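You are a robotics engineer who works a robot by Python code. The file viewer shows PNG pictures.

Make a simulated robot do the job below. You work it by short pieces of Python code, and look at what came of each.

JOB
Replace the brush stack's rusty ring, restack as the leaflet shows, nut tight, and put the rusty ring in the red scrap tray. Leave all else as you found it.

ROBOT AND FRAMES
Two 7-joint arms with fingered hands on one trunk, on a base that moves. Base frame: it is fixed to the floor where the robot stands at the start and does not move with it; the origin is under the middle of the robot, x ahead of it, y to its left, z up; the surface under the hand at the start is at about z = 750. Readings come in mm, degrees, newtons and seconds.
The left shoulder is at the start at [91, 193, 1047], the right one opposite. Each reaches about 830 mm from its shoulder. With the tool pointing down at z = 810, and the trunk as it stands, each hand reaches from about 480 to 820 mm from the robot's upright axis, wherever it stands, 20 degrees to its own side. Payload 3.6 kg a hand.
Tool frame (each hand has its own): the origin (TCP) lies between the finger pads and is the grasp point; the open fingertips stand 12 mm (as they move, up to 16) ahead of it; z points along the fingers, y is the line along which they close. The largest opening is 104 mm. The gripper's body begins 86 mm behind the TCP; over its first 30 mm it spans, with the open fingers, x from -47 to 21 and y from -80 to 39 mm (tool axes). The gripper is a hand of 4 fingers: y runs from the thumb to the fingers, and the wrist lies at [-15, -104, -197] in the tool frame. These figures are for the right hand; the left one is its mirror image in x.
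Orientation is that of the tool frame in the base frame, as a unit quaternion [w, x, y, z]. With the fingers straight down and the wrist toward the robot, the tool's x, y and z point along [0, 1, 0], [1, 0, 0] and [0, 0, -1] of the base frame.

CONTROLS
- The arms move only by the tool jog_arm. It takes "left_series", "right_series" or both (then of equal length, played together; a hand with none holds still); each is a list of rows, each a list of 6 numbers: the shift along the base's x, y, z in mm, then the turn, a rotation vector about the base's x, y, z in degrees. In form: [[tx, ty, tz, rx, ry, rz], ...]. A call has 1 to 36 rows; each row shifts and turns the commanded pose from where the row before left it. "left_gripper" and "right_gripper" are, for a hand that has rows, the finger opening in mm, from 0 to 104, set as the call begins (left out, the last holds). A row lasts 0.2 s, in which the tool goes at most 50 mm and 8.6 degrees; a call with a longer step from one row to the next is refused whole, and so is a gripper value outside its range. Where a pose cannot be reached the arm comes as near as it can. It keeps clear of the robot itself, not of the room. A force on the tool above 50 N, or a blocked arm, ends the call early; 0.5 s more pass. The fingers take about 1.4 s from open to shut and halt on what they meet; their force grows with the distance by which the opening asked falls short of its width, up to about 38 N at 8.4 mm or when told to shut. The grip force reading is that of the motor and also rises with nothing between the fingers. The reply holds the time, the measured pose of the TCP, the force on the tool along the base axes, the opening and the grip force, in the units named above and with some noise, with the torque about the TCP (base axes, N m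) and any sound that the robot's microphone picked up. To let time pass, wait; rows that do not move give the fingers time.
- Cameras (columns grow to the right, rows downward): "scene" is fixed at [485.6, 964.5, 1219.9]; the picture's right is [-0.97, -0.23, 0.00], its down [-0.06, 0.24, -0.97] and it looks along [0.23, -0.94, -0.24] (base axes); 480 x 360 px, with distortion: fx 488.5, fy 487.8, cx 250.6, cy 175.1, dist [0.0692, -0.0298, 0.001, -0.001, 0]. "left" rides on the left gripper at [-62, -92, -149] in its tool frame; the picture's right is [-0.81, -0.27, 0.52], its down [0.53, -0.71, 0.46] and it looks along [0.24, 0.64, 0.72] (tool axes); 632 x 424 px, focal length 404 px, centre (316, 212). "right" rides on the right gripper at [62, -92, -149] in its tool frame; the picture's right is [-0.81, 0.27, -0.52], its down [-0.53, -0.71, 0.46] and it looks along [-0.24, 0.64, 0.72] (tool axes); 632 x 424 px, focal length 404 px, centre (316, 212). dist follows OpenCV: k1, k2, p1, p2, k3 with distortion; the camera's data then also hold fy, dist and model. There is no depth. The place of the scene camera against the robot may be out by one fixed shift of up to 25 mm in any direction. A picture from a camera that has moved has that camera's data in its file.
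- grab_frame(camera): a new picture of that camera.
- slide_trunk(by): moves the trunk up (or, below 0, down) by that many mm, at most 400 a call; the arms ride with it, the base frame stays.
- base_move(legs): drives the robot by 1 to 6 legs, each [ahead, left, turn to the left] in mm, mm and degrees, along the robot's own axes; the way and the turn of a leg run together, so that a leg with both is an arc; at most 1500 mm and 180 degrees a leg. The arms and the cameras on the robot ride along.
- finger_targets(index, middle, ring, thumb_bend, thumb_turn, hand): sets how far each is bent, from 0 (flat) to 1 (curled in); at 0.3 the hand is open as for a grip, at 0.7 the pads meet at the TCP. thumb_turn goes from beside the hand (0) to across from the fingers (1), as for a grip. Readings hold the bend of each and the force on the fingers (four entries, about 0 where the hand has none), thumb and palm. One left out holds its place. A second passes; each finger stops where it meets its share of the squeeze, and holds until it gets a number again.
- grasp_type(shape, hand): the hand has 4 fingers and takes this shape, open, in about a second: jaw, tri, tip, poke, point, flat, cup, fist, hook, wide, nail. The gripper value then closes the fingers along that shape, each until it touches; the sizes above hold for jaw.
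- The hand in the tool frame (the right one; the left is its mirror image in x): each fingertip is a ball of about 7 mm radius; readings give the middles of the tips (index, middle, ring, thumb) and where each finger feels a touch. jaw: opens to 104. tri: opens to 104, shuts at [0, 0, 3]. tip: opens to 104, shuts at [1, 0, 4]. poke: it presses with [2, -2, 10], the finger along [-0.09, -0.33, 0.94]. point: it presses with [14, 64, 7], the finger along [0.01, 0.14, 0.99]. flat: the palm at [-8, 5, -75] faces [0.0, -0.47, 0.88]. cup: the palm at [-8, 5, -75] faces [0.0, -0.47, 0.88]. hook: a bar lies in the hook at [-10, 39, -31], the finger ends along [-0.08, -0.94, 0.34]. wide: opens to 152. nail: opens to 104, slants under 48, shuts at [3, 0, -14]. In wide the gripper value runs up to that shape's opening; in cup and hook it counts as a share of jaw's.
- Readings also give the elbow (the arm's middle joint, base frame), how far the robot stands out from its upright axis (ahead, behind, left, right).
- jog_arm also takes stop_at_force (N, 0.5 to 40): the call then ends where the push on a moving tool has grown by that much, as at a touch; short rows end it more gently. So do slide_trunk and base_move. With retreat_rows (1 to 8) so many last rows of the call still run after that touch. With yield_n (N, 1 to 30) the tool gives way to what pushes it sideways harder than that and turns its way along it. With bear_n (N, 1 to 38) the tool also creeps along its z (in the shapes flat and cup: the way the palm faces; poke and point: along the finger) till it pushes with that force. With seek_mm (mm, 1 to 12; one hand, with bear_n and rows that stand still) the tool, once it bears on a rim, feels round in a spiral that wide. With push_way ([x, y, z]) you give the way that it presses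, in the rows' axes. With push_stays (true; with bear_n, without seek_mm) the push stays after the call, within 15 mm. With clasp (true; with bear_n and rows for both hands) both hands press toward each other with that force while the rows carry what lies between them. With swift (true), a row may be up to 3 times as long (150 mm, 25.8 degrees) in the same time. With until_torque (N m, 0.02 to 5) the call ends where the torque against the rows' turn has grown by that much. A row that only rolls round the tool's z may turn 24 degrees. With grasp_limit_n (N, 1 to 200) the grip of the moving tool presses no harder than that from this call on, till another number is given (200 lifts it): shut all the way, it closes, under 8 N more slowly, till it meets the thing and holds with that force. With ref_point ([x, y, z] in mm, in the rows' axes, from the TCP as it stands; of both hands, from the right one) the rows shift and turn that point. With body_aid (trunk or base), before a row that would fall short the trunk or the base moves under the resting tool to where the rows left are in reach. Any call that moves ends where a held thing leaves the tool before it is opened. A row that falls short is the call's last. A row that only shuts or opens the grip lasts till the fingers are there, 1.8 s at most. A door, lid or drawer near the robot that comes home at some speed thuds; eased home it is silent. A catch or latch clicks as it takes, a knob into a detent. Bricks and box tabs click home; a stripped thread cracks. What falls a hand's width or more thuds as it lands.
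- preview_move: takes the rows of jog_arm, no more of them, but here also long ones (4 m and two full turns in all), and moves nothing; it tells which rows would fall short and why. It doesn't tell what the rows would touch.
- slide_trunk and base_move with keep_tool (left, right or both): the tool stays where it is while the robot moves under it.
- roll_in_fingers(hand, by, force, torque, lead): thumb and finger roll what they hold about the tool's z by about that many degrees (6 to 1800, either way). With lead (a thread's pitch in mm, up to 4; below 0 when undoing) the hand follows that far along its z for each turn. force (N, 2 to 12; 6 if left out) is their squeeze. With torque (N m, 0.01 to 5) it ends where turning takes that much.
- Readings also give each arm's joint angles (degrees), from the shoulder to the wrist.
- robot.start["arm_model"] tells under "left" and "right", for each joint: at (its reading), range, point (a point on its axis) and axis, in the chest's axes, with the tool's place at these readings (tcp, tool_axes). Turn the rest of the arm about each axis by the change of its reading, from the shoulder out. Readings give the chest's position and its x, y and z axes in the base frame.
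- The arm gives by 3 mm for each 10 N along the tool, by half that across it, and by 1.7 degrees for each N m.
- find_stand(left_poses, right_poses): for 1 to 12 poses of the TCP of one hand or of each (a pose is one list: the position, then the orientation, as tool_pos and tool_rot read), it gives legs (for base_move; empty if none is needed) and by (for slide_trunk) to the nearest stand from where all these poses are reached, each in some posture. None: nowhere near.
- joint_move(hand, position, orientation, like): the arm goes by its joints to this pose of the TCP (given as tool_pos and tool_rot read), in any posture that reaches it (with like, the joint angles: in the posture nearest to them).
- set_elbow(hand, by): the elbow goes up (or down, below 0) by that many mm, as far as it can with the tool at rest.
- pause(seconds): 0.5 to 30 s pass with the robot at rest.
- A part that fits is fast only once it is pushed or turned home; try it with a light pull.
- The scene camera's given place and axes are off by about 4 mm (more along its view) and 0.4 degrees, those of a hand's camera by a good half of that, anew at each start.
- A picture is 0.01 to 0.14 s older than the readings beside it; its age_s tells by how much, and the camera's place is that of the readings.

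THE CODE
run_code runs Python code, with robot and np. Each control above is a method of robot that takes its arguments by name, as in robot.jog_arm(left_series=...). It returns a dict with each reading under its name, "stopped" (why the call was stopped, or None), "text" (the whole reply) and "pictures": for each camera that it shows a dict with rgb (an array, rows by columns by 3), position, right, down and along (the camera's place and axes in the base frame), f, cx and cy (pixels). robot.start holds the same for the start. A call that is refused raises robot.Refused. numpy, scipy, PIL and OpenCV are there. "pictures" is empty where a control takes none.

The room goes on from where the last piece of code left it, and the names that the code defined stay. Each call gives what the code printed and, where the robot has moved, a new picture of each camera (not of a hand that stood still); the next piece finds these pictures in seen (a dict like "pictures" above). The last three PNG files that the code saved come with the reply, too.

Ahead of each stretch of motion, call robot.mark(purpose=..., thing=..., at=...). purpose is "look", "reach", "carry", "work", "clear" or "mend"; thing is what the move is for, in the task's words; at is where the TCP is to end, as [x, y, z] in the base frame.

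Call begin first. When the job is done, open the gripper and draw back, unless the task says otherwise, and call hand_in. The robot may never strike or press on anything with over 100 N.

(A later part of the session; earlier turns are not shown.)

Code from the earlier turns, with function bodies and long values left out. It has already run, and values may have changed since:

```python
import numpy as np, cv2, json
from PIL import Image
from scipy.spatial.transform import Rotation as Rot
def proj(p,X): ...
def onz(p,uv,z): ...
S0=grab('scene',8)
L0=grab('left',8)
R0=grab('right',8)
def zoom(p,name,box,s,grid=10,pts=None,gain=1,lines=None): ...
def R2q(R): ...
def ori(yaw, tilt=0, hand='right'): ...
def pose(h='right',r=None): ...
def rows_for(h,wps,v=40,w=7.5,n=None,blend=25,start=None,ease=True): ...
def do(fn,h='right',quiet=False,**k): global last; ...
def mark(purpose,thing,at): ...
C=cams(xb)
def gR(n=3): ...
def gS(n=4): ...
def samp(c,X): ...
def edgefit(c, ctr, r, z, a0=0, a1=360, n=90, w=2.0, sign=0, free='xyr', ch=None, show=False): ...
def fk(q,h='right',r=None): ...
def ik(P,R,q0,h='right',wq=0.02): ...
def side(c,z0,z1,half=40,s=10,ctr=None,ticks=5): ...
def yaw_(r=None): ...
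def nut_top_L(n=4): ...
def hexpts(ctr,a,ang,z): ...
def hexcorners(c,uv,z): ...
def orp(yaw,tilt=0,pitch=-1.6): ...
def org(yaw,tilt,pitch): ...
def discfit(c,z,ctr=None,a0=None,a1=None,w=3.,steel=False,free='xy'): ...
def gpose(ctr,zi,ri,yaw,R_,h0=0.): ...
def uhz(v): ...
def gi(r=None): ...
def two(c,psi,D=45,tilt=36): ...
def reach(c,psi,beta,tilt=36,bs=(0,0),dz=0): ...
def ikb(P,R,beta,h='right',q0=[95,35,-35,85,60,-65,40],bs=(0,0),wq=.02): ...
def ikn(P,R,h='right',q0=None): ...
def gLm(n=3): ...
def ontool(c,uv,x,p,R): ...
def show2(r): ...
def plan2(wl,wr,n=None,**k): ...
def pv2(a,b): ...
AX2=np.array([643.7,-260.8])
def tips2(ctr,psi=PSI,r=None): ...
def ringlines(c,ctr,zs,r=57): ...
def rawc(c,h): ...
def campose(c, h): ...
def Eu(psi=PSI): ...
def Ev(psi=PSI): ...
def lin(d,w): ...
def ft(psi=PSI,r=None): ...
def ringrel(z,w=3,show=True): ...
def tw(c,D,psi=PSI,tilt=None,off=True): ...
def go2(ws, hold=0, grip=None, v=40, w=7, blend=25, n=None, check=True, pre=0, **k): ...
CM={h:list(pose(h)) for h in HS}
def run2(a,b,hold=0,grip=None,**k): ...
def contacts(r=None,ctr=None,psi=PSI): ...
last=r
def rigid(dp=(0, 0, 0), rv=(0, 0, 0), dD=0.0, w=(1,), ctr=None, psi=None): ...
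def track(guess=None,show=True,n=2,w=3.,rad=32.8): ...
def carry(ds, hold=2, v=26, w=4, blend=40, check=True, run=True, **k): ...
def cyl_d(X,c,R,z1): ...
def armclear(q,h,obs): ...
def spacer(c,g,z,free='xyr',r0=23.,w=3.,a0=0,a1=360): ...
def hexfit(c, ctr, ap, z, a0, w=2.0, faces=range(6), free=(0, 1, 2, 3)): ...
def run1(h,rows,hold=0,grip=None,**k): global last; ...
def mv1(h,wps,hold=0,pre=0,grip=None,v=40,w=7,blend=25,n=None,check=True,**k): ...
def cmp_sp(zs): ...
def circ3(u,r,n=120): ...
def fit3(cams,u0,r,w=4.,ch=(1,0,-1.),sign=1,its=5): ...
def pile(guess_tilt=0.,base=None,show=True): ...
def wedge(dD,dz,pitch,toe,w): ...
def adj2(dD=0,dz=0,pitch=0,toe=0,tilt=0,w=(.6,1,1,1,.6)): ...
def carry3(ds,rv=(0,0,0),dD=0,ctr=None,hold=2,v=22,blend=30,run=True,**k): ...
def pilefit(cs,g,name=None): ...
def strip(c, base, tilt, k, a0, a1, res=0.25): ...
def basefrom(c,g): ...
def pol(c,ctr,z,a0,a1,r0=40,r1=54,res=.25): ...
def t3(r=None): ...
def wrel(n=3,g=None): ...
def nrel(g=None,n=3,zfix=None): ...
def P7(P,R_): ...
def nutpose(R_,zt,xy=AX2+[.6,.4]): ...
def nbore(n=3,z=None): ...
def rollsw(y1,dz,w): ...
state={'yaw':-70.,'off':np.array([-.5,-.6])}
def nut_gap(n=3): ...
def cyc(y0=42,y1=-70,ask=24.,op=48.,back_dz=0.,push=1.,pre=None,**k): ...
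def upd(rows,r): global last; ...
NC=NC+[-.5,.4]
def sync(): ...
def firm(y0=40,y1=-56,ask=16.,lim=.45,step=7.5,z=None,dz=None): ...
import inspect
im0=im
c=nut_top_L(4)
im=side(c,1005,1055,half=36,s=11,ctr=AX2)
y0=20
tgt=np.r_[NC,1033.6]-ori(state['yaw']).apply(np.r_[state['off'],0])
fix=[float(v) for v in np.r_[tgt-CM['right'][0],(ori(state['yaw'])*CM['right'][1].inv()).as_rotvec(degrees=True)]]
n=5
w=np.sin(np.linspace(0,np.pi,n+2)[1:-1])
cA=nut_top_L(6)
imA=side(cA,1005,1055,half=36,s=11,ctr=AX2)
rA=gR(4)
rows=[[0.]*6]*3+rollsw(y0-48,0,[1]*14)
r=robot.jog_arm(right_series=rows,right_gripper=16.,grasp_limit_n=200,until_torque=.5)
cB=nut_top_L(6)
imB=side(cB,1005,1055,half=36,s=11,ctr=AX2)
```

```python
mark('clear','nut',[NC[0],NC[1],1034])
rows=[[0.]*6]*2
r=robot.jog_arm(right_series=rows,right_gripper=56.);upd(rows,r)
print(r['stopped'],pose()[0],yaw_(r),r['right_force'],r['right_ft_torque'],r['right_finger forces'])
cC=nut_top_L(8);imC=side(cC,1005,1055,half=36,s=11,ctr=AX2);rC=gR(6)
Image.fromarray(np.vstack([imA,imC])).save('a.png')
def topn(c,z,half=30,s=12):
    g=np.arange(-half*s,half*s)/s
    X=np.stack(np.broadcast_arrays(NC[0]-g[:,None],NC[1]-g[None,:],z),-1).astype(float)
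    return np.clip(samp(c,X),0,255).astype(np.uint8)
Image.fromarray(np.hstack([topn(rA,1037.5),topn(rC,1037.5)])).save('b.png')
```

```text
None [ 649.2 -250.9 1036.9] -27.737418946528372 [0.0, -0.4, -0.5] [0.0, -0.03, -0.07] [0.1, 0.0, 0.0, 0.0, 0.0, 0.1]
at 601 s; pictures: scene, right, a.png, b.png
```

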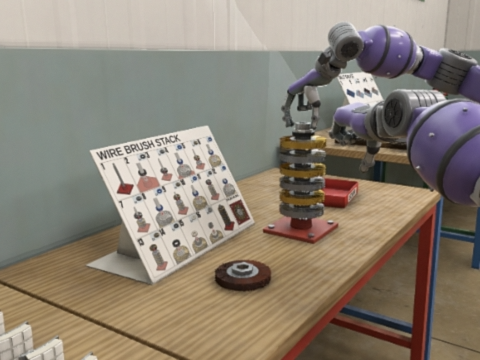

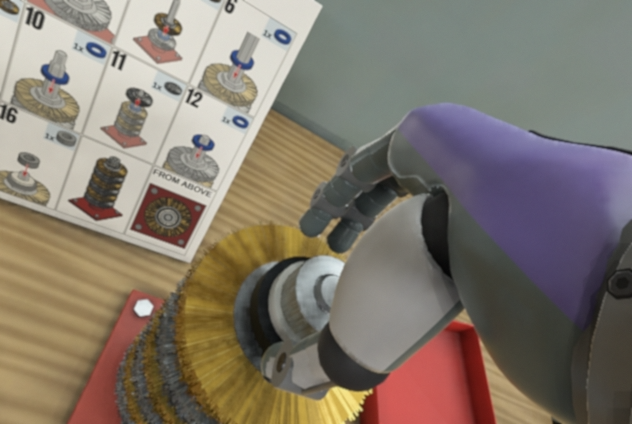

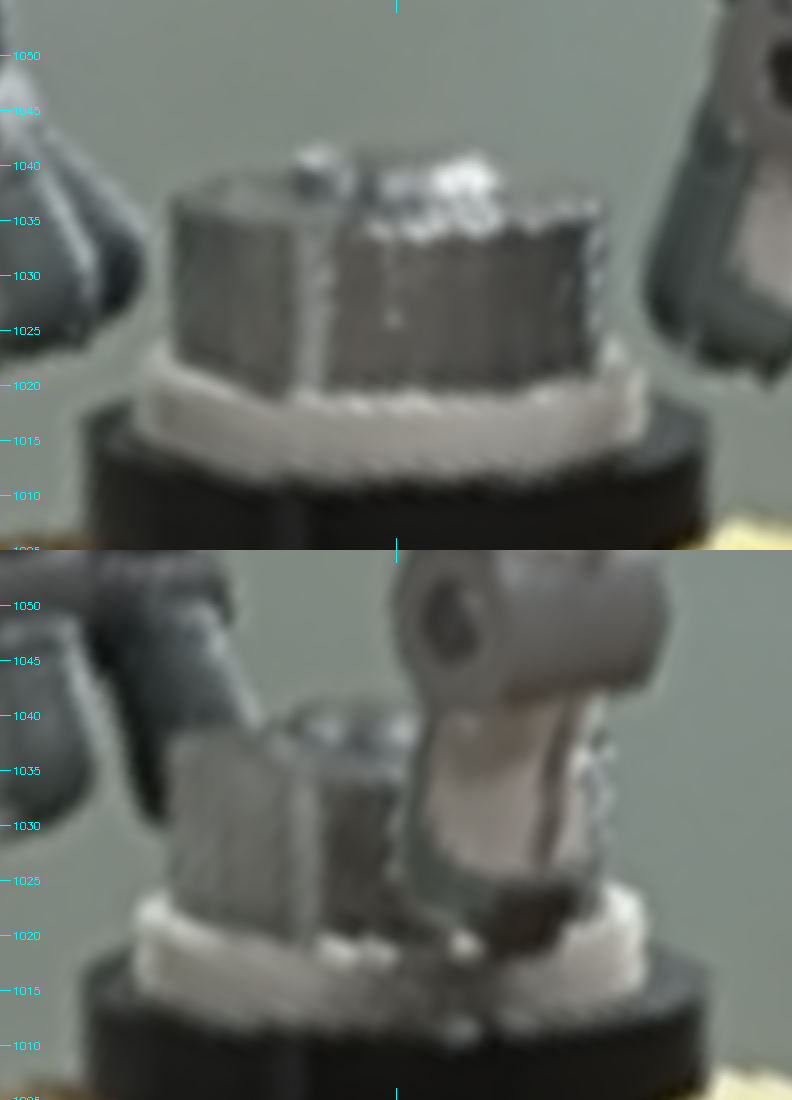

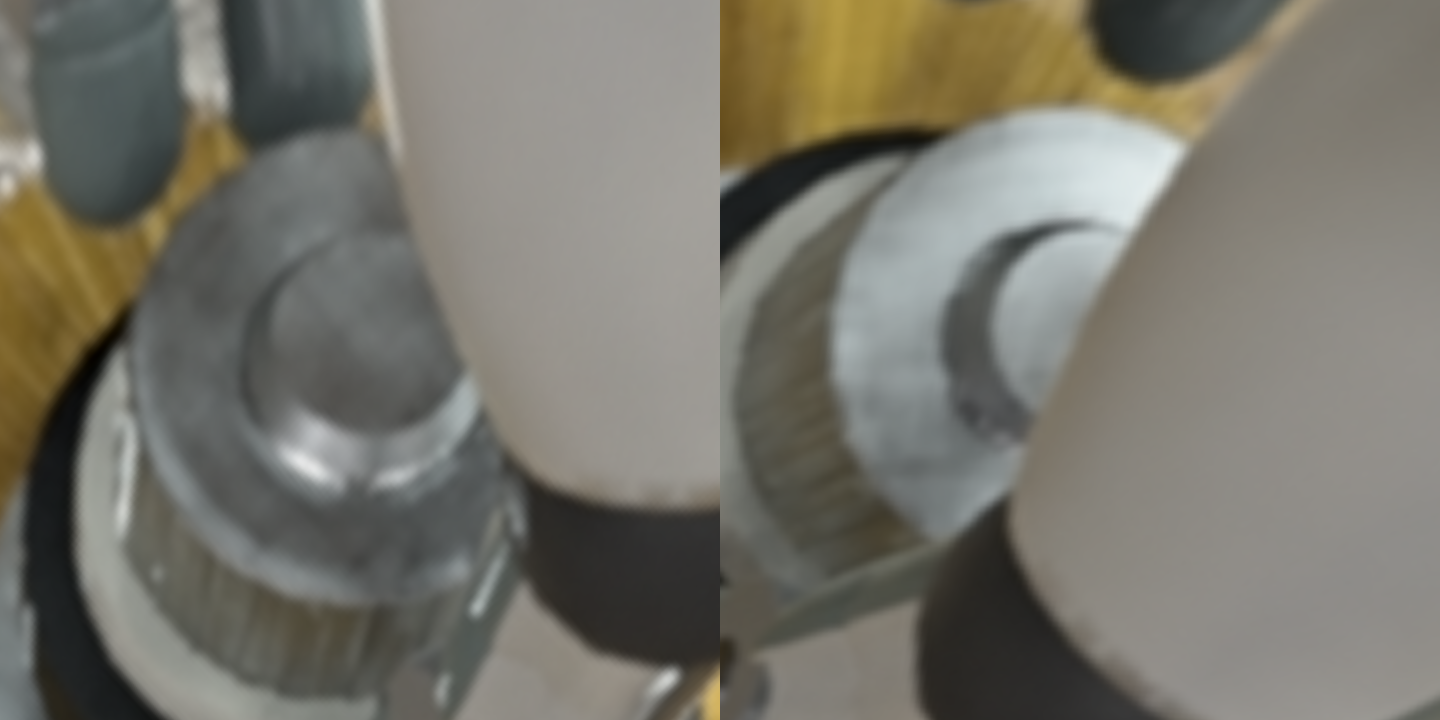

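```python
s=gS(8)
zoom(s,'a.png',(205,245,285,300),12)
print([k for k in C.keys()])
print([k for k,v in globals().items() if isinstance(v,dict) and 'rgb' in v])
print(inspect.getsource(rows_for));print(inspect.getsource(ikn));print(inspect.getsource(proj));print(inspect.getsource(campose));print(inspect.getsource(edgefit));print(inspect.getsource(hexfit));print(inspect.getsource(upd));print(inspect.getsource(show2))
```

```text
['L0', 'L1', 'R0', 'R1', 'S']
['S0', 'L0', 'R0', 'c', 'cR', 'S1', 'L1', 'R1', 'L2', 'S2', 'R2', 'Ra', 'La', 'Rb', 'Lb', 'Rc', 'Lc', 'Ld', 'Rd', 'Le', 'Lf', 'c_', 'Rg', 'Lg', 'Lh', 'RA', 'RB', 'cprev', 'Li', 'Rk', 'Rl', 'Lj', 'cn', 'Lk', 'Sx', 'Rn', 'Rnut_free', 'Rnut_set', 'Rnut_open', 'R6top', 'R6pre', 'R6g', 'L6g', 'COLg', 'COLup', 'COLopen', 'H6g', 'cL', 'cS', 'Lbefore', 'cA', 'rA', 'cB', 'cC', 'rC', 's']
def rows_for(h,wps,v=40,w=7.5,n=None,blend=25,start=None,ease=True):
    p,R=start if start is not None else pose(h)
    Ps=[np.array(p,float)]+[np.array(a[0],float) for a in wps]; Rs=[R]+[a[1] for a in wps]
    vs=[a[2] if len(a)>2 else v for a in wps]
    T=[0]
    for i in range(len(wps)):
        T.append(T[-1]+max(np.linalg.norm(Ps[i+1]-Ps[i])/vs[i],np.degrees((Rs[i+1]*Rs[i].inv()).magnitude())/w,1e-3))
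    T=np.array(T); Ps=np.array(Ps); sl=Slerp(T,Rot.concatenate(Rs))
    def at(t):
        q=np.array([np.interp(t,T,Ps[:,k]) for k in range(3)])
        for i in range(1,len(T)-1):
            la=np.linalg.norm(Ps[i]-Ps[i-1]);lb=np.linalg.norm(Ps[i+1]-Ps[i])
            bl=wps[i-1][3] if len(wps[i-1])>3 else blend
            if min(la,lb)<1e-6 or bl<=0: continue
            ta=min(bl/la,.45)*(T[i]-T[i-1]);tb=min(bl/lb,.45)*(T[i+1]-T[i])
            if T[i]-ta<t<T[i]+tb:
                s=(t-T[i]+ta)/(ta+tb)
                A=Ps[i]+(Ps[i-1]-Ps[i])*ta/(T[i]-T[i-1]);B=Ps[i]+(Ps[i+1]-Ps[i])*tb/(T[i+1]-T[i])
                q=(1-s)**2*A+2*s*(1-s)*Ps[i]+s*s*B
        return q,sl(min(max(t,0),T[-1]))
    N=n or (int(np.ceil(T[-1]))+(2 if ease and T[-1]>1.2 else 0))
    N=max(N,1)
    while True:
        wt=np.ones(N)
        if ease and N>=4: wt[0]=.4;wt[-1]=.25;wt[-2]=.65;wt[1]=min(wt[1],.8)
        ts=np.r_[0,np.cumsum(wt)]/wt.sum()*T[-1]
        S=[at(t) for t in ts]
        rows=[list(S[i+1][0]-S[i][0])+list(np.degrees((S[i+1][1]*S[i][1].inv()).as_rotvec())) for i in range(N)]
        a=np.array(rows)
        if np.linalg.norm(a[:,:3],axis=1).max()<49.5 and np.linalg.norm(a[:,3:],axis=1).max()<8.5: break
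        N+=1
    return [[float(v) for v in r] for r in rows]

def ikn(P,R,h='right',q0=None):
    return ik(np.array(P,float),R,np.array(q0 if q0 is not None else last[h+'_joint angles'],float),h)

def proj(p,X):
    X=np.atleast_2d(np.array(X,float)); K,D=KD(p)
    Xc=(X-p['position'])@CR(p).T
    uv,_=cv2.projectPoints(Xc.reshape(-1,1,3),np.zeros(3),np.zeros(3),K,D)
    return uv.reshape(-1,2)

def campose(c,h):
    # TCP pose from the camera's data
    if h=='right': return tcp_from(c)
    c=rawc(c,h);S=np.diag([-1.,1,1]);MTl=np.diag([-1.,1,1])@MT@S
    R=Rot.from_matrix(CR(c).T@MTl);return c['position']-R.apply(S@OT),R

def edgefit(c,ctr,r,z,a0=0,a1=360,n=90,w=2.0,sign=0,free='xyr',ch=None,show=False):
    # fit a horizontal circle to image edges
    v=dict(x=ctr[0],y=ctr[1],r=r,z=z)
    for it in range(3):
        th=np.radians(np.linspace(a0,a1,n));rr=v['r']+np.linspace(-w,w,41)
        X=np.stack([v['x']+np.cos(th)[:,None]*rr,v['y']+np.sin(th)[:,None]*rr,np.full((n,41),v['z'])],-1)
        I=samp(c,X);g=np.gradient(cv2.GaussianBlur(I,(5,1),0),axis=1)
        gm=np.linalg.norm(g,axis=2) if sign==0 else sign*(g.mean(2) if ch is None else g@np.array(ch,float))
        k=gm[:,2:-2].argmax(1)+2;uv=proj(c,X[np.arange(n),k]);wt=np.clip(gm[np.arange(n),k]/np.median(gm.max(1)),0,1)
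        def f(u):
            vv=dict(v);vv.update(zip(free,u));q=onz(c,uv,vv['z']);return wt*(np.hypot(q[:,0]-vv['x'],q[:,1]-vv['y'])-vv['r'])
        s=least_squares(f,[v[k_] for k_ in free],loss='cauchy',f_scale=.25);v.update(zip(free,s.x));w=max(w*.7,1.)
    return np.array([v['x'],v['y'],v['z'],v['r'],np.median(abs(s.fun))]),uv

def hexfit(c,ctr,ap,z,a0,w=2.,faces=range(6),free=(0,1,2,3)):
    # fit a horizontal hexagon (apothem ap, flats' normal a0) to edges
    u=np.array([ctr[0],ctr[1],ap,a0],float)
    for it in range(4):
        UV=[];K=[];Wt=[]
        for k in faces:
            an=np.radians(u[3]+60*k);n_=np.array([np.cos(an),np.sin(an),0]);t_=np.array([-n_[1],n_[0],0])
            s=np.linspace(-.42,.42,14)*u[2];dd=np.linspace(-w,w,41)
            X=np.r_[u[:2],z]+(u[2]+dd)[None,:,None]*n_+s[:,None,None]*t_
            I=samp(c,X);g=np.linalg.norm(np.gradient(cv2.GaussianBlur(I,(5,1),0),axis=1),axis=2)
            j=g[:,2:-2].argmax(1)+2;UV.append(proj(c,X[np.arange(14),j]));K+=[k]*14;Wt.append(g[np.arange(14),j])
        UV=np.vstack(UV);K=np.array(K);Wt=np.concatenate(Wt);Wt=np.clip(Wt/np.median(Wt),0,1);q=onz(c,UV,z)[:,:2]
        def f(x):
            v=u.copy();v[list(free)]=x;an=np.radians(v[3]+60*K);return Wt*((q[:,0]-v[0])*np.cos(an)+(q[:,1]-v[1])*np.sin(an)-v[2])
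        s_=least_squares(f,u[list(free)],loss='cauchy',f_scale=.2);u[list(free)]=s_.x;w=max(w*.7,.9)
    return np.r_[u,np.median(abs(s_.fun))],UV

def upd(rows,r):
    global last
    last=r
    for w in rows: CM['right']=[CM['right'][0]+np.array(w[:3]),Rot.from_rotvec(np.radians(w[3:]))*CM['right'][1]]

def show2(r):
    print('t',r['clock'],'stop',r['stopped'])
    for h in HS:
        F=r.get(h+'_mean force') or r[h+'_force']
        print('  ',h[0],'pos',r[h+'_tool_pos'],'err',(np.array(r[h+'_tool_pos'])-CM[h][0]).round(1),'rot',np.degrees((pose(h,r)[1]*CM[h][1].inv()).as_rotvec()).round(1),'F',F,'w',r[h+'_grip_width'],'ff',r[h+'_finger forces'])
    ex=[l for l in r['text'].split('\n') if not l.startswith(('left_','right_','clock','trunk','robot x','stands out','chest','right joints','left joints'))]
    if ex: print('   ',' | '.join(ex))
at 601 s; pictures: a.png
```

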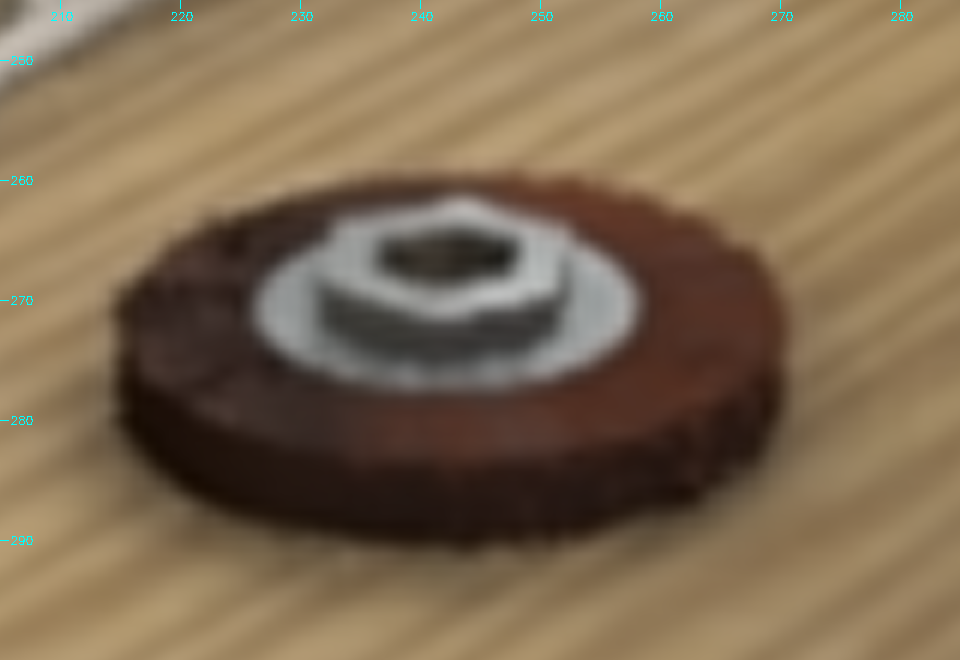

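```python
ims=[np.clip(globals()[k]['rgb'],0,255).astype(np.uint8) for k in ['R6top','R6g','L6g','H6g']]
Image.fromarray(np.vstack([np.hstack(ims[:2]),np.hstack(ims[2:])])).save('a.png')
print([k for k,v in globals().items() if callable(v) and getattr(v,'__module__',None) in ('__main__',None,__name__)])
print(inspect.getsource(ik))
```

```text
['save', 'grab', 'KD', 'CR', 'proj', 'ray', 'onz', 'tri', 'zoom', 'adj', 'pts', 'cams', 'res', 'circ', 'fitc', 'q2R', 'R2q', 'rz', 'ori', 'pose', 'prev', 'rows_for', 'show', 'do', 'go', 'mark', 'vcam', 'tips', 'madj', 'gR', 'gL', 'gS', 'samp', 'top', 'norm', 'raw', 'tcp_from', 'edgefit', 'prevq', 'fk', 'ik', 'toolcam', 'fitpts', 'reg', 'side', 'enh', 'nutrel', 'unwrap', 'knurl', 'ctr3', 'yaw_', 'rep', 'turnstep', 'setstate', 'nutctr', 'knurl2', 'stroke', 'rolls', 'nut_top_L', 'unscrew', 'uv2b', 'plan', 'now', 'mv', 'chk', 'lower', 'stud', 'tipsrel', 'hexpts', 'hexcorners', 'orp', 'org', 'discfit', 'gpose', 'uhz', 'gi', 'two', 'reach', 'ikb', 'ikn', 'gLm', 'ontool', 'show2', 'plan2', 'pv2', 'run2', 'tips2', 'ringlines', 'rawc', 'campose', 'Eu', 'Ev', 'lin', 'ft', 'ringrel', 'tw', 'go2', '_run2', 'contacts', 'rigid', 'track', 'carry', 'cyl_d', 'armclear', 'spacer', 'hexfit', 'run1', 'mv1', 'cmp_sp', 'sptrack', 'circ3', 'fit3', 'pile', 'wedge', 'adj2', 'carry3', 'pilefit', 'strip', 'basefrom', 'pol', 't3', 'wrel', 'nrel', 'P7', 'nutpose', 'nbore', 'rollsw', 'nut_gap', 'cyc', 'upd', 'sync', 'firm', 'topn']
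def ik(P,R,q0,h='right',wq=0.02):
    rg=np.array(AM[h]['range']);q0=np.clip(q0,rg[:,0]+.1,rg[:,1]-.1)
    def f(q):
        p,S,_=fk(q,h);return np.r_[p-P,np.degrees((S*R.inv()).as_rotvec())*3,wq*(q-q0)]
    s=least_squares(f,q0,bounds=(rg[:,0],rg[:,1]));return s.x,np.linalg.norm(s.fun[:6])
at 601 s; pictures: a.png
```

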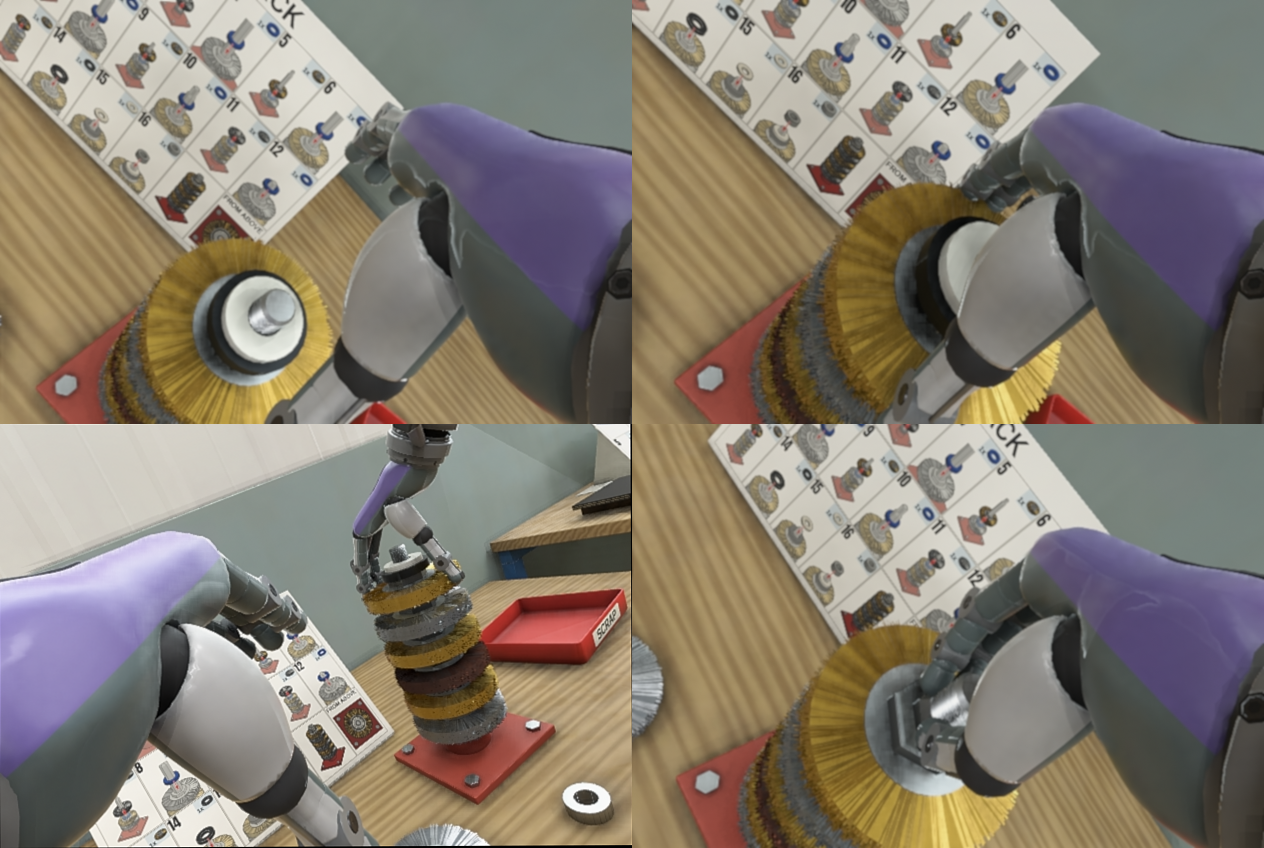

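```python
im=side(cA,1010,1085,half=55,s=10,ctr=AX2)
for x in range(0,1100,50): cv2.line(im,(x,im.shape[0]-8),(x,im.shape[0]),(0,255,255),1);cv2.putText(im,str(x//10-55),(x-8,im.shape[0]-12),0,.35,(0,255,255),1)
Image.fromarray(im).save('a.png')
print(cA['position'],last['right_fingertips'],last['right_grip_width'],last['right_bend'])
print(last['text'])
```

```text
[ 380.98   151.518 1109.787] [[8.4, 34.6, 3.2], [-8.1, 36.1, 3.6], [-25.8, -6.9, -56.3], [0.3, -35.5, 3.0]] 55.0 [0.48, 0.48, 0.95, 0.5, 1.0]
clock: 600.5
left_tool_pos: [513.2, 51.8, 1030.3]
left_tool_rot: [0.324, 0.887, 0.328, -0.002]
left_force: [0.1, 0.4, 0.4]
left_mean force: [-0.08, 0.0, 0.02]
left_ft_torque: [0.01, 0.01, -0.02]
left_grip_width: 69.7
left_gripper_force: 0.0
left_shape: tip
left_bend: [0.43, 0.93, 0.95, 0.45, 1.0]
left_finger forces: [0.0, 0.1, 0.0, 0.0, 0.1, 0.0]
left_fingertips: [[-0.1, 41.4, 4.2], [8.4, -3.4, -46.9], [24.8, -6.6, -55.4], [0.8, -42.9, 3.2]]
left_joint angles: [78.3, 83.6, -21.5, 130.1, 96.7, -35.7, 16.5]
left_elbow: [257.5, 454.0, 1026.8]
right_tool_pos: [649.2, -250.9, 1036.9]
right_tool_rot: [0.002, 0.856, 0.517, 0.006]
right_force: [0.0, -0.4, -0.5]
right_mean force: [1.04, 0.6, 0.25]
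right_ft_torque: [0.0, -0.03, -0.07]
right_grip_width: 55.0
right_gripper_force: 0.2
right_shape: tri
right_bend: [0.48, 0.48, 0.95, 0.5, 1.0]
right_finger forces: [0.1, 0.0, 0.0, 0.0, 0.0, 0.1]
right_fingertips: [[8.4, 34.6, 3.2], [-8.1, 36.1, 3.6], [-25.8, -6.9, -56.3], [0.3, -35.5, 3.0]]
right_joint angles: [149.7, 18.0, -94.4, 63.7, 77.0, -83.1, 59.2]
right_elbow: [297.2, -343.3, 1161.9]
right joints allow a turn about the tool's z of: [50.0, -80.0]
trunk travel left (down, up): [-267.0, 269.0]
robot x, y, heading: [1.0, 3.2, -14.1]
stands out: [756.0, 289.0, 572.0, 330.0]
chest position: [74.2, -18.7, 1050.5]
chest axes: [[0.786, -0.1962, -0.5862], [0.2422, 0.9702, 0.0], [0.5688, -0.142, 0.8101]]
at 601 s; pictures: a.png
```

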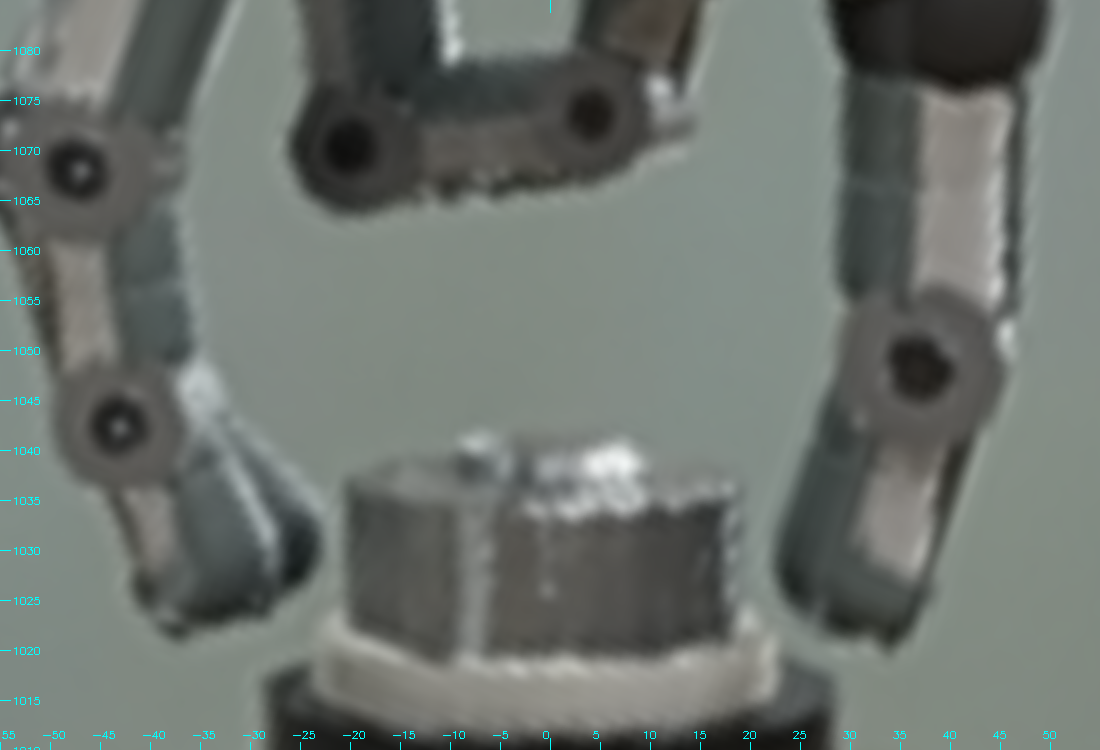

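```python
RC=np.array([721.4,58.5])
def gp(yaw,pitch=6,ctr=RC,zf=761.5,t=2.5,half=32.5):
    # thumb middle at t from ring centre; fingers' middles at height zf
    R=org(yaw,0,pitch)
    th=np.array([0.3,-half,3.0]);fi=np.array([0.15,half,3.4])
    e=np.array([np.cos(np.radians(yaw)),np.sin(np.radians(yaw))])
    P=np.r_[ctr+t*e-R.apply(th)[:2],zf-R.apply(fi)[2]]
    return P,R,P+R.apply(th),P+R.apply(fi)
print(gp(6))
def longprev(h,P,R):
    p0,R0=CM[h];row=list(map(float,np.r_[P-p0,(R*R0.inv()).as_rotvec(degrees=True)]))
    return robot.preview_move(**{h+'_series':[row]})['text']
for y in (-24,6,36,66):
    P,R,_,_=gp(y)
    print(y,P.round(0),longprev('right',P,R))
    print('   ',robot.find_stand(right_poses=[list(map(float,P))+list(map(float,R2q(R)))])['text'])
```

```text
(array([756.374,  61.874, 768.279]), Rotation.from_matrix(array([[-0.105,  0.989, -0.104],
                            [ 0.995,  0.104, -0.011],
                            [ 0.   , -0.105, -0.995]])), array([723.886,  58.761, 768.692]), array([788.15 ,  65.365, 761.5  ]))
-24 [753.  44. 768.] right hand would fall short: row 1 (row 1: the arm is stretched; short by 160.0 mm and 3.0 degrees; no clear posture reaches the last pose from here; it does with the base 71.0 mm ahead and 71.0 to the left and the trunk moved by -150.0; with body_aid the robot looks for a place from which the rows are in reach)
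right fingertips at the last pose, as now bent (base frame): [[787.0, 35.0, 759.0], [781.0, 19.0, 759.0], [741.0, 19.0, 824.0], [719.0, 56.0, 768.0]]
    legs: [[150.0, 150.0, 0.0]]
by: 0.0
6 [756.  62. 768.] right hand would fall short: row 1 (row 1: the arm would meet the robot's body; short by 151.0 mm and 12.0 degrees; no clear posture reaches the last pose from here; it does with the base 71.0 mm ahead and 71.0 to the left and the trunk moved by -150.0; with body_aid the robot looks for a place from which the rows are in reach)
right fingertips at the last pose, as now bent (base frame): [[788.0, 71.0, 759.0], [791.0, 55.0, 759.0], [756.0, 34.0, 824.0], [719.0, 56.0, 768.0]]
    legs: [[150.0, 150.0, 0.0]]
by: 0.0
36 [750.  79. 768.] right hand would fall short: row 1 (row 1: the arm is stretched; short by 147.0 mm and 21.0 degrees; no clear posture reaches the last pose from here; it does with the base 71.0 mm ahead and 71.0 to the left and the trunk moved by -150.0; with body_aid the robot looks for a place from which the rows are in reach)
right fingertips at the last pose, as now bent (base frame): [[771.0, 103.0, 759.0], [782.0, 90.0, 759.0], [762.0, 55.0, 824.0], [719.0, 55.0, 768.0]]
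    legs: [[225.0, 75.0, 0.0]]
by: 0.0
66 [736.  90. 768.] right hand would fall short: row 1 (row 1: the arm would meet the robot's body; short by 153.0 mm and 33.0 degrees; no clear posture reaches the last pose from here; it does with the base 141.0 mm ahead and 141.0 to the left; with body_aid the robot looks for a place from which the rows are in reach)
right fingertips at the last pose, as now bent (base frame): [[740.0, 123.0, 759.0], [756.0, 117.0, 759.0], [756.0, 77.0, 824.0], [719.0, 55.0, 768.0]]
    legs: [[225.0, 75.0, 0.0]]
by: 0.0
at 601 s; pictures: scene
```

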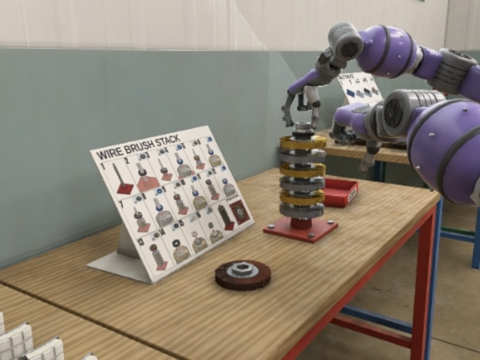

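```python
for y in (-54,-24,6):
    P,R,_,_=gp(y)
    print(y,P.round(0),longprev('left',P,R))
    print('   ',robot.find_stand(left_poses=[list(map(float,P))+list(map(float,R2q(R)))])['text'], ikn(P,R,'left'))
for y in (-60,-45,-30):
    P,R,_,_=gp(y,ctr=np.array([590,-560.]),zf=765)
    print('tray',y,P.round(0),robot.find_stand(left_poses=[list(map(float,P))+list(map(float,R2q(R)))])['text'])
s=gS(6)
zoom(s,'a.png',(300,100,480,360),4,grid=20)
c=gLm(4);zoom(c,'b.png',(440,20,632,280),4,grid=20)
Image.fromarray(np.clip(gR(4)['rgb'],0,255).astype(np.uint8)).save('c.png')
```

```text
-54 [742.  30. 768.] every row is in reach
left fingertips at the last pose, as now bent (base frame): [[766.0, -3.0, 760.0], [748.0, 34.0, 816.0], [761.0, 46.0, 825.0], [716.0, 65.0, 770.0]]
    legs: [[75.0, 0.0, 0.0]]
by: -100.0 (array([107.278,  27.084, -56.352,  46.297,  75.519, -68.023, -29.305]), np.float64(0.05814438496468131))
-24 [753.  44. 768.] every row is in reach
left fingertips at the last pose, as now bent (base frame): [[791.0, 28.0, 760.0], [757.0, 51.0, 816.0], [762.0, 68.0, 825.0], [713.0, 62.0, 770.0]]
    legs: [[75.0, 0.0, 0.0]]
by: 0.0 (array([105.721,  30.589, -59.487,  57.04 ,  58.777, -65.931,  11.291]), np.float64(0.03188783545323958))
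6 [756.  62. 768.] every row is in reach
left fingertips at the last pose, as now bent (base frame): [[797.0, 67.0, 760.0], [756.0, 70.0, 816.0], [752.0, 87.0, 825.0], [713.0, 58.0, 770.0]]
    legs: [[75.0, 0.0, 0.0]]
by: 0.0 (array([105.14 ,  29.596, -59.972,  60.599,  42.72 , -75.115,  46.174]), np.float64(0.027635704274935977))
tray -60 [ 607. -591.  772.] legs: [[225.0, -225.0, 0.0]]
by: -100.0
tray -45 [ 615. -585.  772.] legs: [[225.0, -225.0, 0.0]]
by: -100.0
tray -30 [ 620. -578.  772.] legs: [[225.0, -225.0, 0.0]]
by: -100.0
at 601 s; pictures: scene, a.png, b.png, c.png
```

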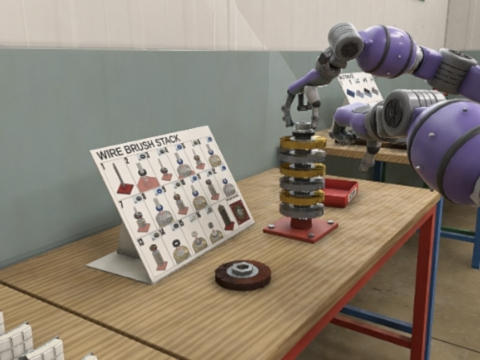

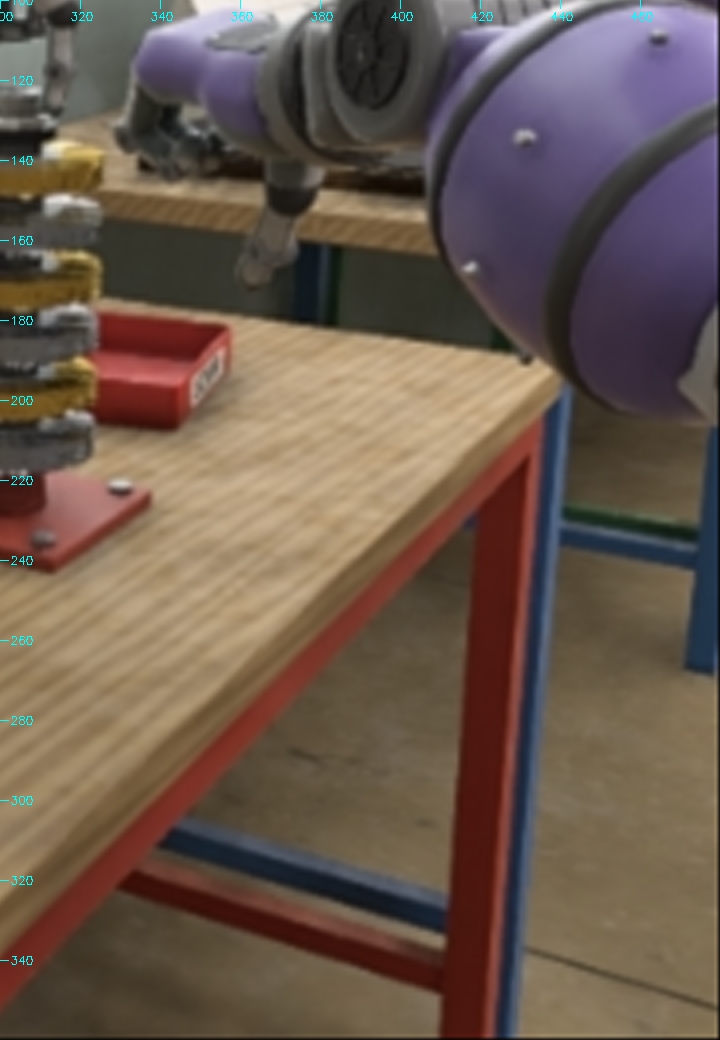

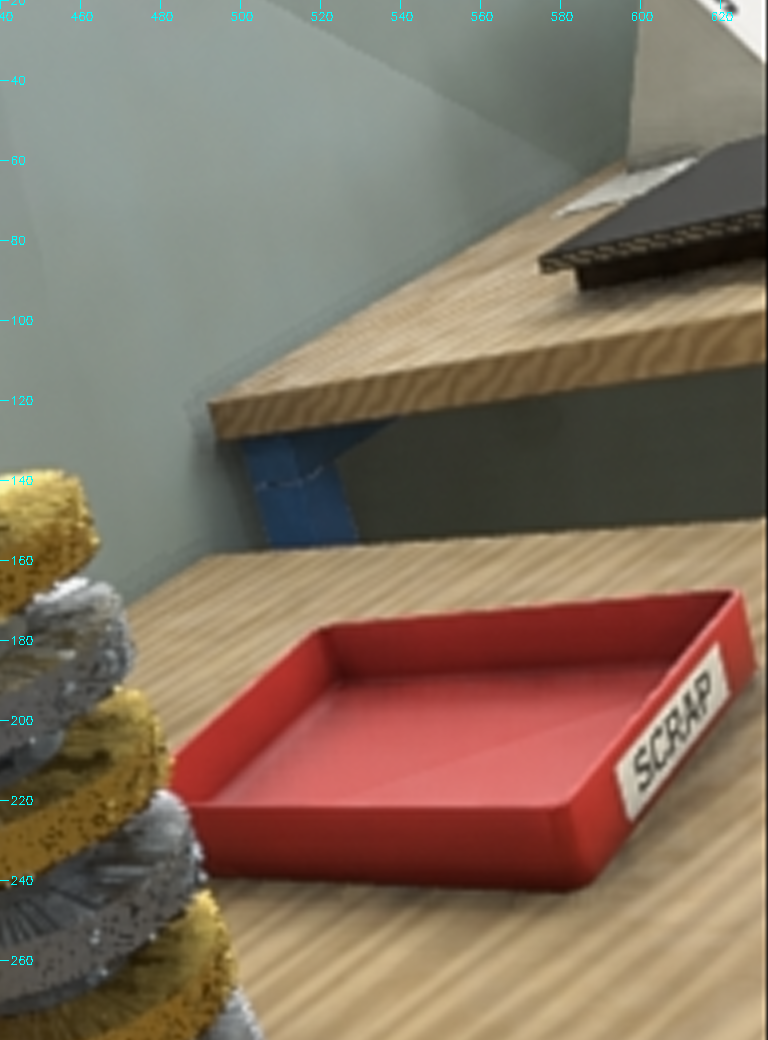

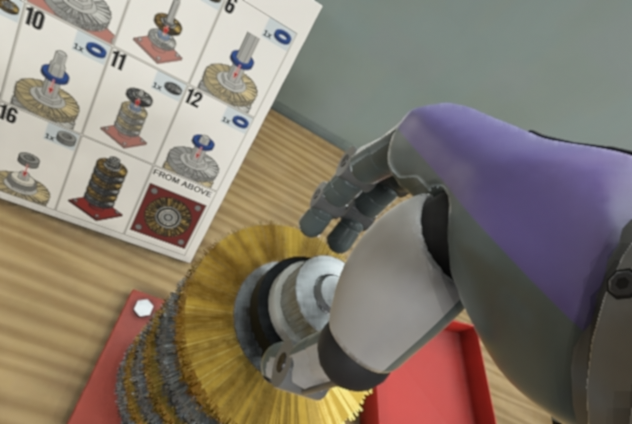

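```python
def b2uv(p): p=np.atleast_2d(p);return np.c_[p[:,0]*.939-p[:,1]*.344,p[:,0]*.344+p[:,1]*.939]
q=onz(s,np.array([[441,194.],[300,331],[325,175]]),751.5);print(q.round(),b2uv(q).round())
q=onz(s,np.array([[474,267.]]),0);print('far leg',q.round(),b2uv(q).round())
cL=nut_top_L(4)
q=onz(c,np.array([[579,221.5],[624,168],[520,177]]),786.);print('tray top',q.round(),b2uv(q).round())
q=onz(c,np.array([[586,242],[629,187]]),751.5);print('tray foot',q.round(),b2uv(q).round())
q=onz(c,np.array([[526,190],[607,185]]),754.5);print('tray floor',q.round(),b2uv(q).round())
q=onz(c,np.array([[490,159],[630,150]]),751.5);print('table end',q.round(),b2uv(q).round())
print(robot.start['text'])
S0_=C['S'] if 'rgb' in C['S'] else S0
Image.fromarray(np.clip(S0['rgb'],0,255).astype(np.uint8)).resize((960,720)).save('a.png')
Image.fromarray(np.hstack([np.clip(L0['rgb'],0,255).astype(np.uint8),np.clip(R0['rgb'],0,255).astype(np.uint8)])).save('b.png')
```

```text
[[ 239. -696.  752.]
 [ 577.  228.  752.]
 [ 633. -871.  752.]] [[ 464. -572.]
 [ 463.  412.]
 [ 894. -600.]]
far leg [[ -146. -1890.     0.]] [[  513. -1825.]]
tray top [[ 543. -466.  786.]
 [ 506. -652.  786.]
 [ 684. -684.  786.]] [[ 670. -250.]
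 [ 700. -438.]
 [ 878. -407.]]
tray foot [[ 540. -464.  752.]
 [ 504. -647.  752.]] [[ 667. -250.]
 [ 696. -434.]]
tray floor [[ 681. -686.  754.]
 [ 537. -661.  754.]] [[ 875. -410.]
 [ 731. -436.]]
table end [[ 844. -949.  752.]
 [ 519. -832.  752.]] [[1119. -601.]
 [ 773. -603.]]
clock: 0.0
left_tool_pos: [581.4, -7.0, 1011.4]
left_tool_rot: [0.0, 0.707, 0.707, 0.0]
left_force: [-1.8, -0.2, 0.2]
left_ft_torque: [0.0, 0.02, 0.01]
left_grip_width: 103.8
left_gripper_force: 0.0
left_shape: jaw
left_bend: [0.3, 0.3, 0.3, 0.3, 0.97]
left_finger forces: [0.0, 0.0, 0.0, 0.1, 0.0, 0.0]
left_fingertips: [[-6.2, 58.4, 3.2], [11.0, 59.2, 4.8], [27.9, 60.3, -0.1], [1.0, -59.3, 2.6]]
left_joint angles: [117.6, 8.8, -48.0, 92.6, 41.4, -115.2, 54.9]
left_elbow: [401.7, 221.3, 1020.8]
right_tool_pos: [365.4, -362.6, 1094.9]
right_tool_rot: [0.0, 0.707, 0.708, 0.001]
right_force: [0.1, -0.1, 0.9]
right_ft_torque: [0.0, 0.01, -0.02]
right_grip_width: 103.3
right_gripper_force: 0.0
right_shape: jaw
right_bend: [0.3, 0.3, 0.3, 0.3, 0.97]
right_finger forces: [0.0, 0.0, 0.0, 0.0, 0.0, 0.0]
right_fingertips: [[5.7, 57.9, 3.5], [-11.4, 59.4, 3.9], [-28.7, 59.1, -0.2], [0.3, -58.7, 2.6]]
right_joint angles: [75.8, 128.1, -10.7, 120.0, 122.1, -67.3, 18.6]
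right_elbow: [-7.9, -440.2, 1206.8]
trunk travel left (down, up): [-275.0, 261.0]
robot x, y, heading: [1.9, 3.3, -0.1]
stands out: [658.0, 288.0, 288.0, 516.0]
chest position: [74.1, -0.1, 1058.3]
chest axes: [[0.8142, 0.0, -0.5806], [0.0, 1.0, 0.0], [0.5806, 0.0, 0.8142]]
at 601 s; pictures: a.png, b.png
```

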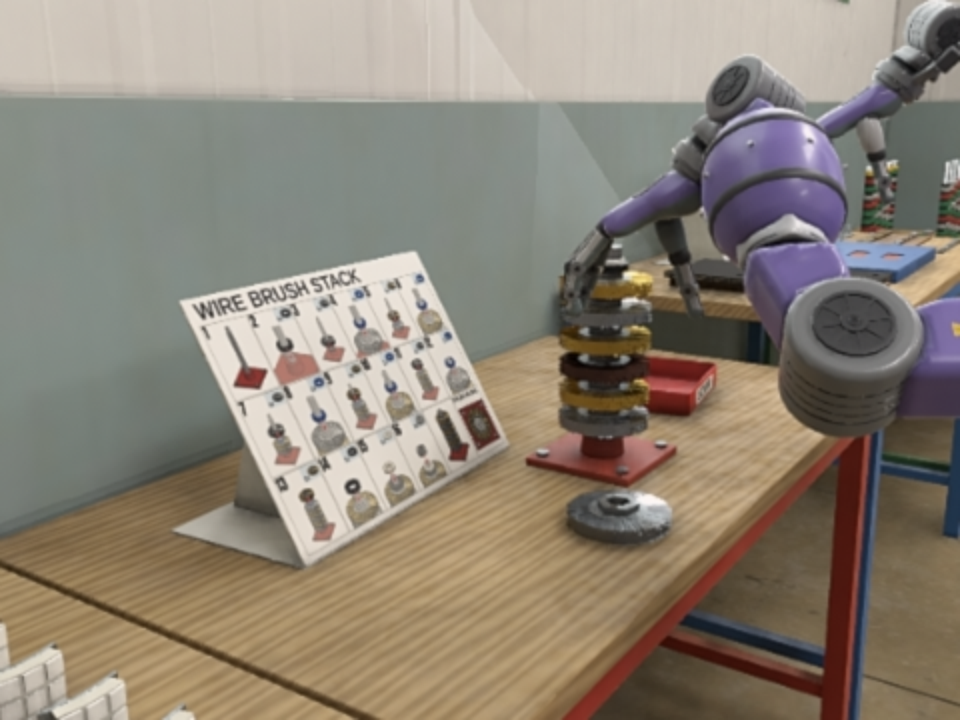

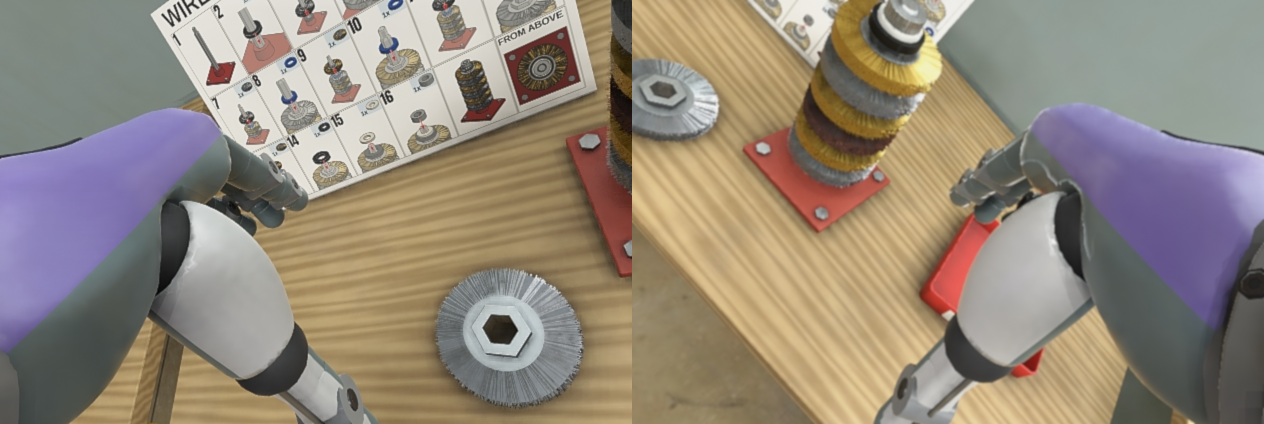

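```python
YP=-24
Pg,Rg_,th,fi=gp(YP);print(Pg,th,fi)
e=np.array([np.cos(np.radians(YP)),np.sin(np.radians(YP)),0])
Ppre=Pg+np.array([0,0,85.])-20*e
pR=CM['right'][0]
wl=[(np.array([640,60,960.]),Rot.from_rotvec((Rg_*CM['left'][1].inv()).as_rotvec()*.75)*CM['left'][1]),(Ppre,Rg_)]
wr=[(pR+[0,0,32],CM['right'][1],14,12),(np.array([480,-330,1075.]),ori(-35),45,60),(np.array([285,-420,1070.]),ori(-45),45)]
a,b=plan2(wl,wr,v=35,w=7,blend=60)
print(pv2(a,b))
print(np.round(np.cumsum(np.array(b)[:,:3],0)+pR))
print(np.round(np.cumsum(np.array(a)[:,:3],0)+CM['left'][0]))
```

```text
[753.376  43.935 768.279] [723.684  57.483 768.692] [782.64  31.07 761.5 ]
14 ['right hand would fall short: row 14 (row 14: joint 1, 6 at its end (1 is at the shoulder); short by 9.0 mm and 1.0 degrees; another posture of the arm reaches the last pose; with body_aid the robot looks for a place from which the rows are in reach)']
False
[[ 649. -251. 1042.]
 [ 649. -251. 1052.]
 [ 646. -252. 1066.]
 [ 621. -264. 1070.]
 [ 584. -281. 1071.]
 [ 546. -299. 1073.]
 [ 508. -317. 1074.]
 [ 470. -334. 1074.]
 [ 433. -352. 1074.]
 [ 395. -369. 1073.]
 [ 357. -387. 1072.]
 [ 319. -404. 1071.]
 [ 294. -416. 1070.]
 [ 285. -420. 1070.]]
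[[ 522.   52. 1026.]
 [ 537.   53. 1018.]
 [ 555.   54. 1008.]
 [ 573.   55.  997.]
 [ 592.   57.  987.]
 [ 612.   58.  974.]
 [ 631.   58.  961.]
 [ 649.   58.  946.]
 [ 666.   58.  930.]
 [ 683.   56.  912.]
 [ 701.   55.  892.]
 [ 719.   53.  872.]
 [ 731.   52.  858.]
 [ 735.   52.  853.]]
at 601 s; pictures: scene
```

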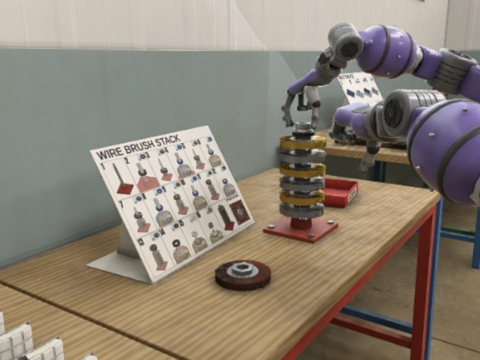

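```python
wr=[(pR+[0,0,40],CM['right'][1],15,12),(np.array([480,-335,1075.]),org(-35,0,-10),45,60),(np.array([285,-430,1020.]),org(-48,0,-25),45)]
a,b=plan2(wl,wr,v=35,w=7,blend=60)
ok=pv2(a,b);print(ok)
if ok:
    mark('reach','rusty ring',Ppre)
    r=do('grasp_type',h='left',quiet=True,shape='tri',hand='left');show2(r)
    r=run2(a,b,left_gripper=50.) if False else robot.jog_arm(left_series=a,right_series=b,left_gripper=50.,right_gripper=56.)
    last=r
    for h,rows in (('left',a),('right',b)):
        for w in rows: CM[h]=[CM[h][0]+np.array(w[:3]),Rot.from_rotvec(np.radians(w[3:]))*CM[h][1]]
    show2(r);print(r['left_fingertips'],r['left_joint angles'],r['right_joint angles'],r['stands out'])
```

```text
14 ['right hand would fall short: row 12, 13, 14 (row 12: joint 4 at its end (1 is at the shoulder); short by 28.0 mm and 3.0 degrees; the last pose is in reach with the trunk moved by -100.0 mm; with body_aid the robot looks for a place from which the rows are in reach)']
False
at 601 s; pictures: scene
```

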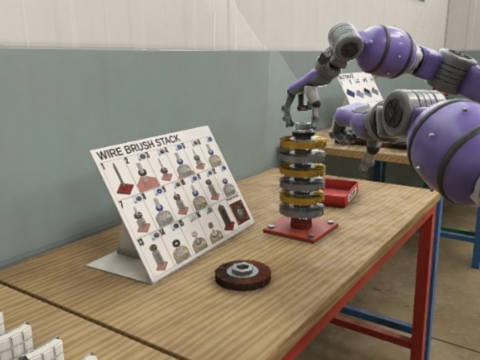

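```python
good=[]
for P,yw,pt in [((285,-450,1000),-45,-10),((270,-480,1000),-50,-10),((290,-440,940),-45,-10),((290,-440,1040),-45,-10),((260,-500,960),-55,-15)]:
    wr=[(pR+[0,0,40],CM['right'][1],15,12),(np.array([480,-335,1070.]),org(-35,0,-6),45,60),(np.array(P,float),org(yw,0,pt),45)]
    a,b=plan2(wl,wr,v=35,w=7,blend=60)
    print(P,yw,pt);ok=pv2(a,b)
    q,e_=ikn(P,org(yw,0,pt),'right');print(q.round(),e_.round(1),fk(q)[2][3].round())
    if ok: good.append((P,yw,pt,a,b))
```

```text
(285, -450, 1000) -45 -10
15 ['every row is in reach']
[ 159.   95.  -84.  143.   73. -104.   69.] 0.0 [ -31. -514. 1043.]
(270, -480, 1000) -50 -10
15 ['every row is in reach']
[ 158.   98.  -83.  141.   70. -105.   67.] 0.0 [ -48. -509. 1033.]
(290, -440, 940) -45 -10
15 ['right hand would fall short: row 13, 14, 15 (row 13: joint 4 at its end (1 is at the shoulder); short by 8.0 mm and 0.0 degrees; the last pose is in reach with the trunk moved by -100.0 mm; with body_aid the robot looks for a place from which the rows are in reach)']
[158.  96. -96. 144.  67. -97.  72.] 16.8 [ -35. -513. 1034.]
(290, -440, 1040) -45 -10
14 ['every row is in reach']
[ 164.   88.  -81.  139.   78. -110.   70.] 0.0 [  -3. -518. 1067.]
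(260, -500, 960) -55 -15
16 ['right hand would fall short: row 15 (row 15: joint 4 at its end (1 is at the shoulder); short by 28.0 mm and 2.0 degrees; the last pose is in reach with the trunk moved by -50.0 mm; with body_aid the robot looks for a place from which the rows are in reach)']
[ 157.  105.  -91.  144.   59. -100.   69.] 9.5 [ -74. -499. 1011.]
at 601 s; pictures: scene
```

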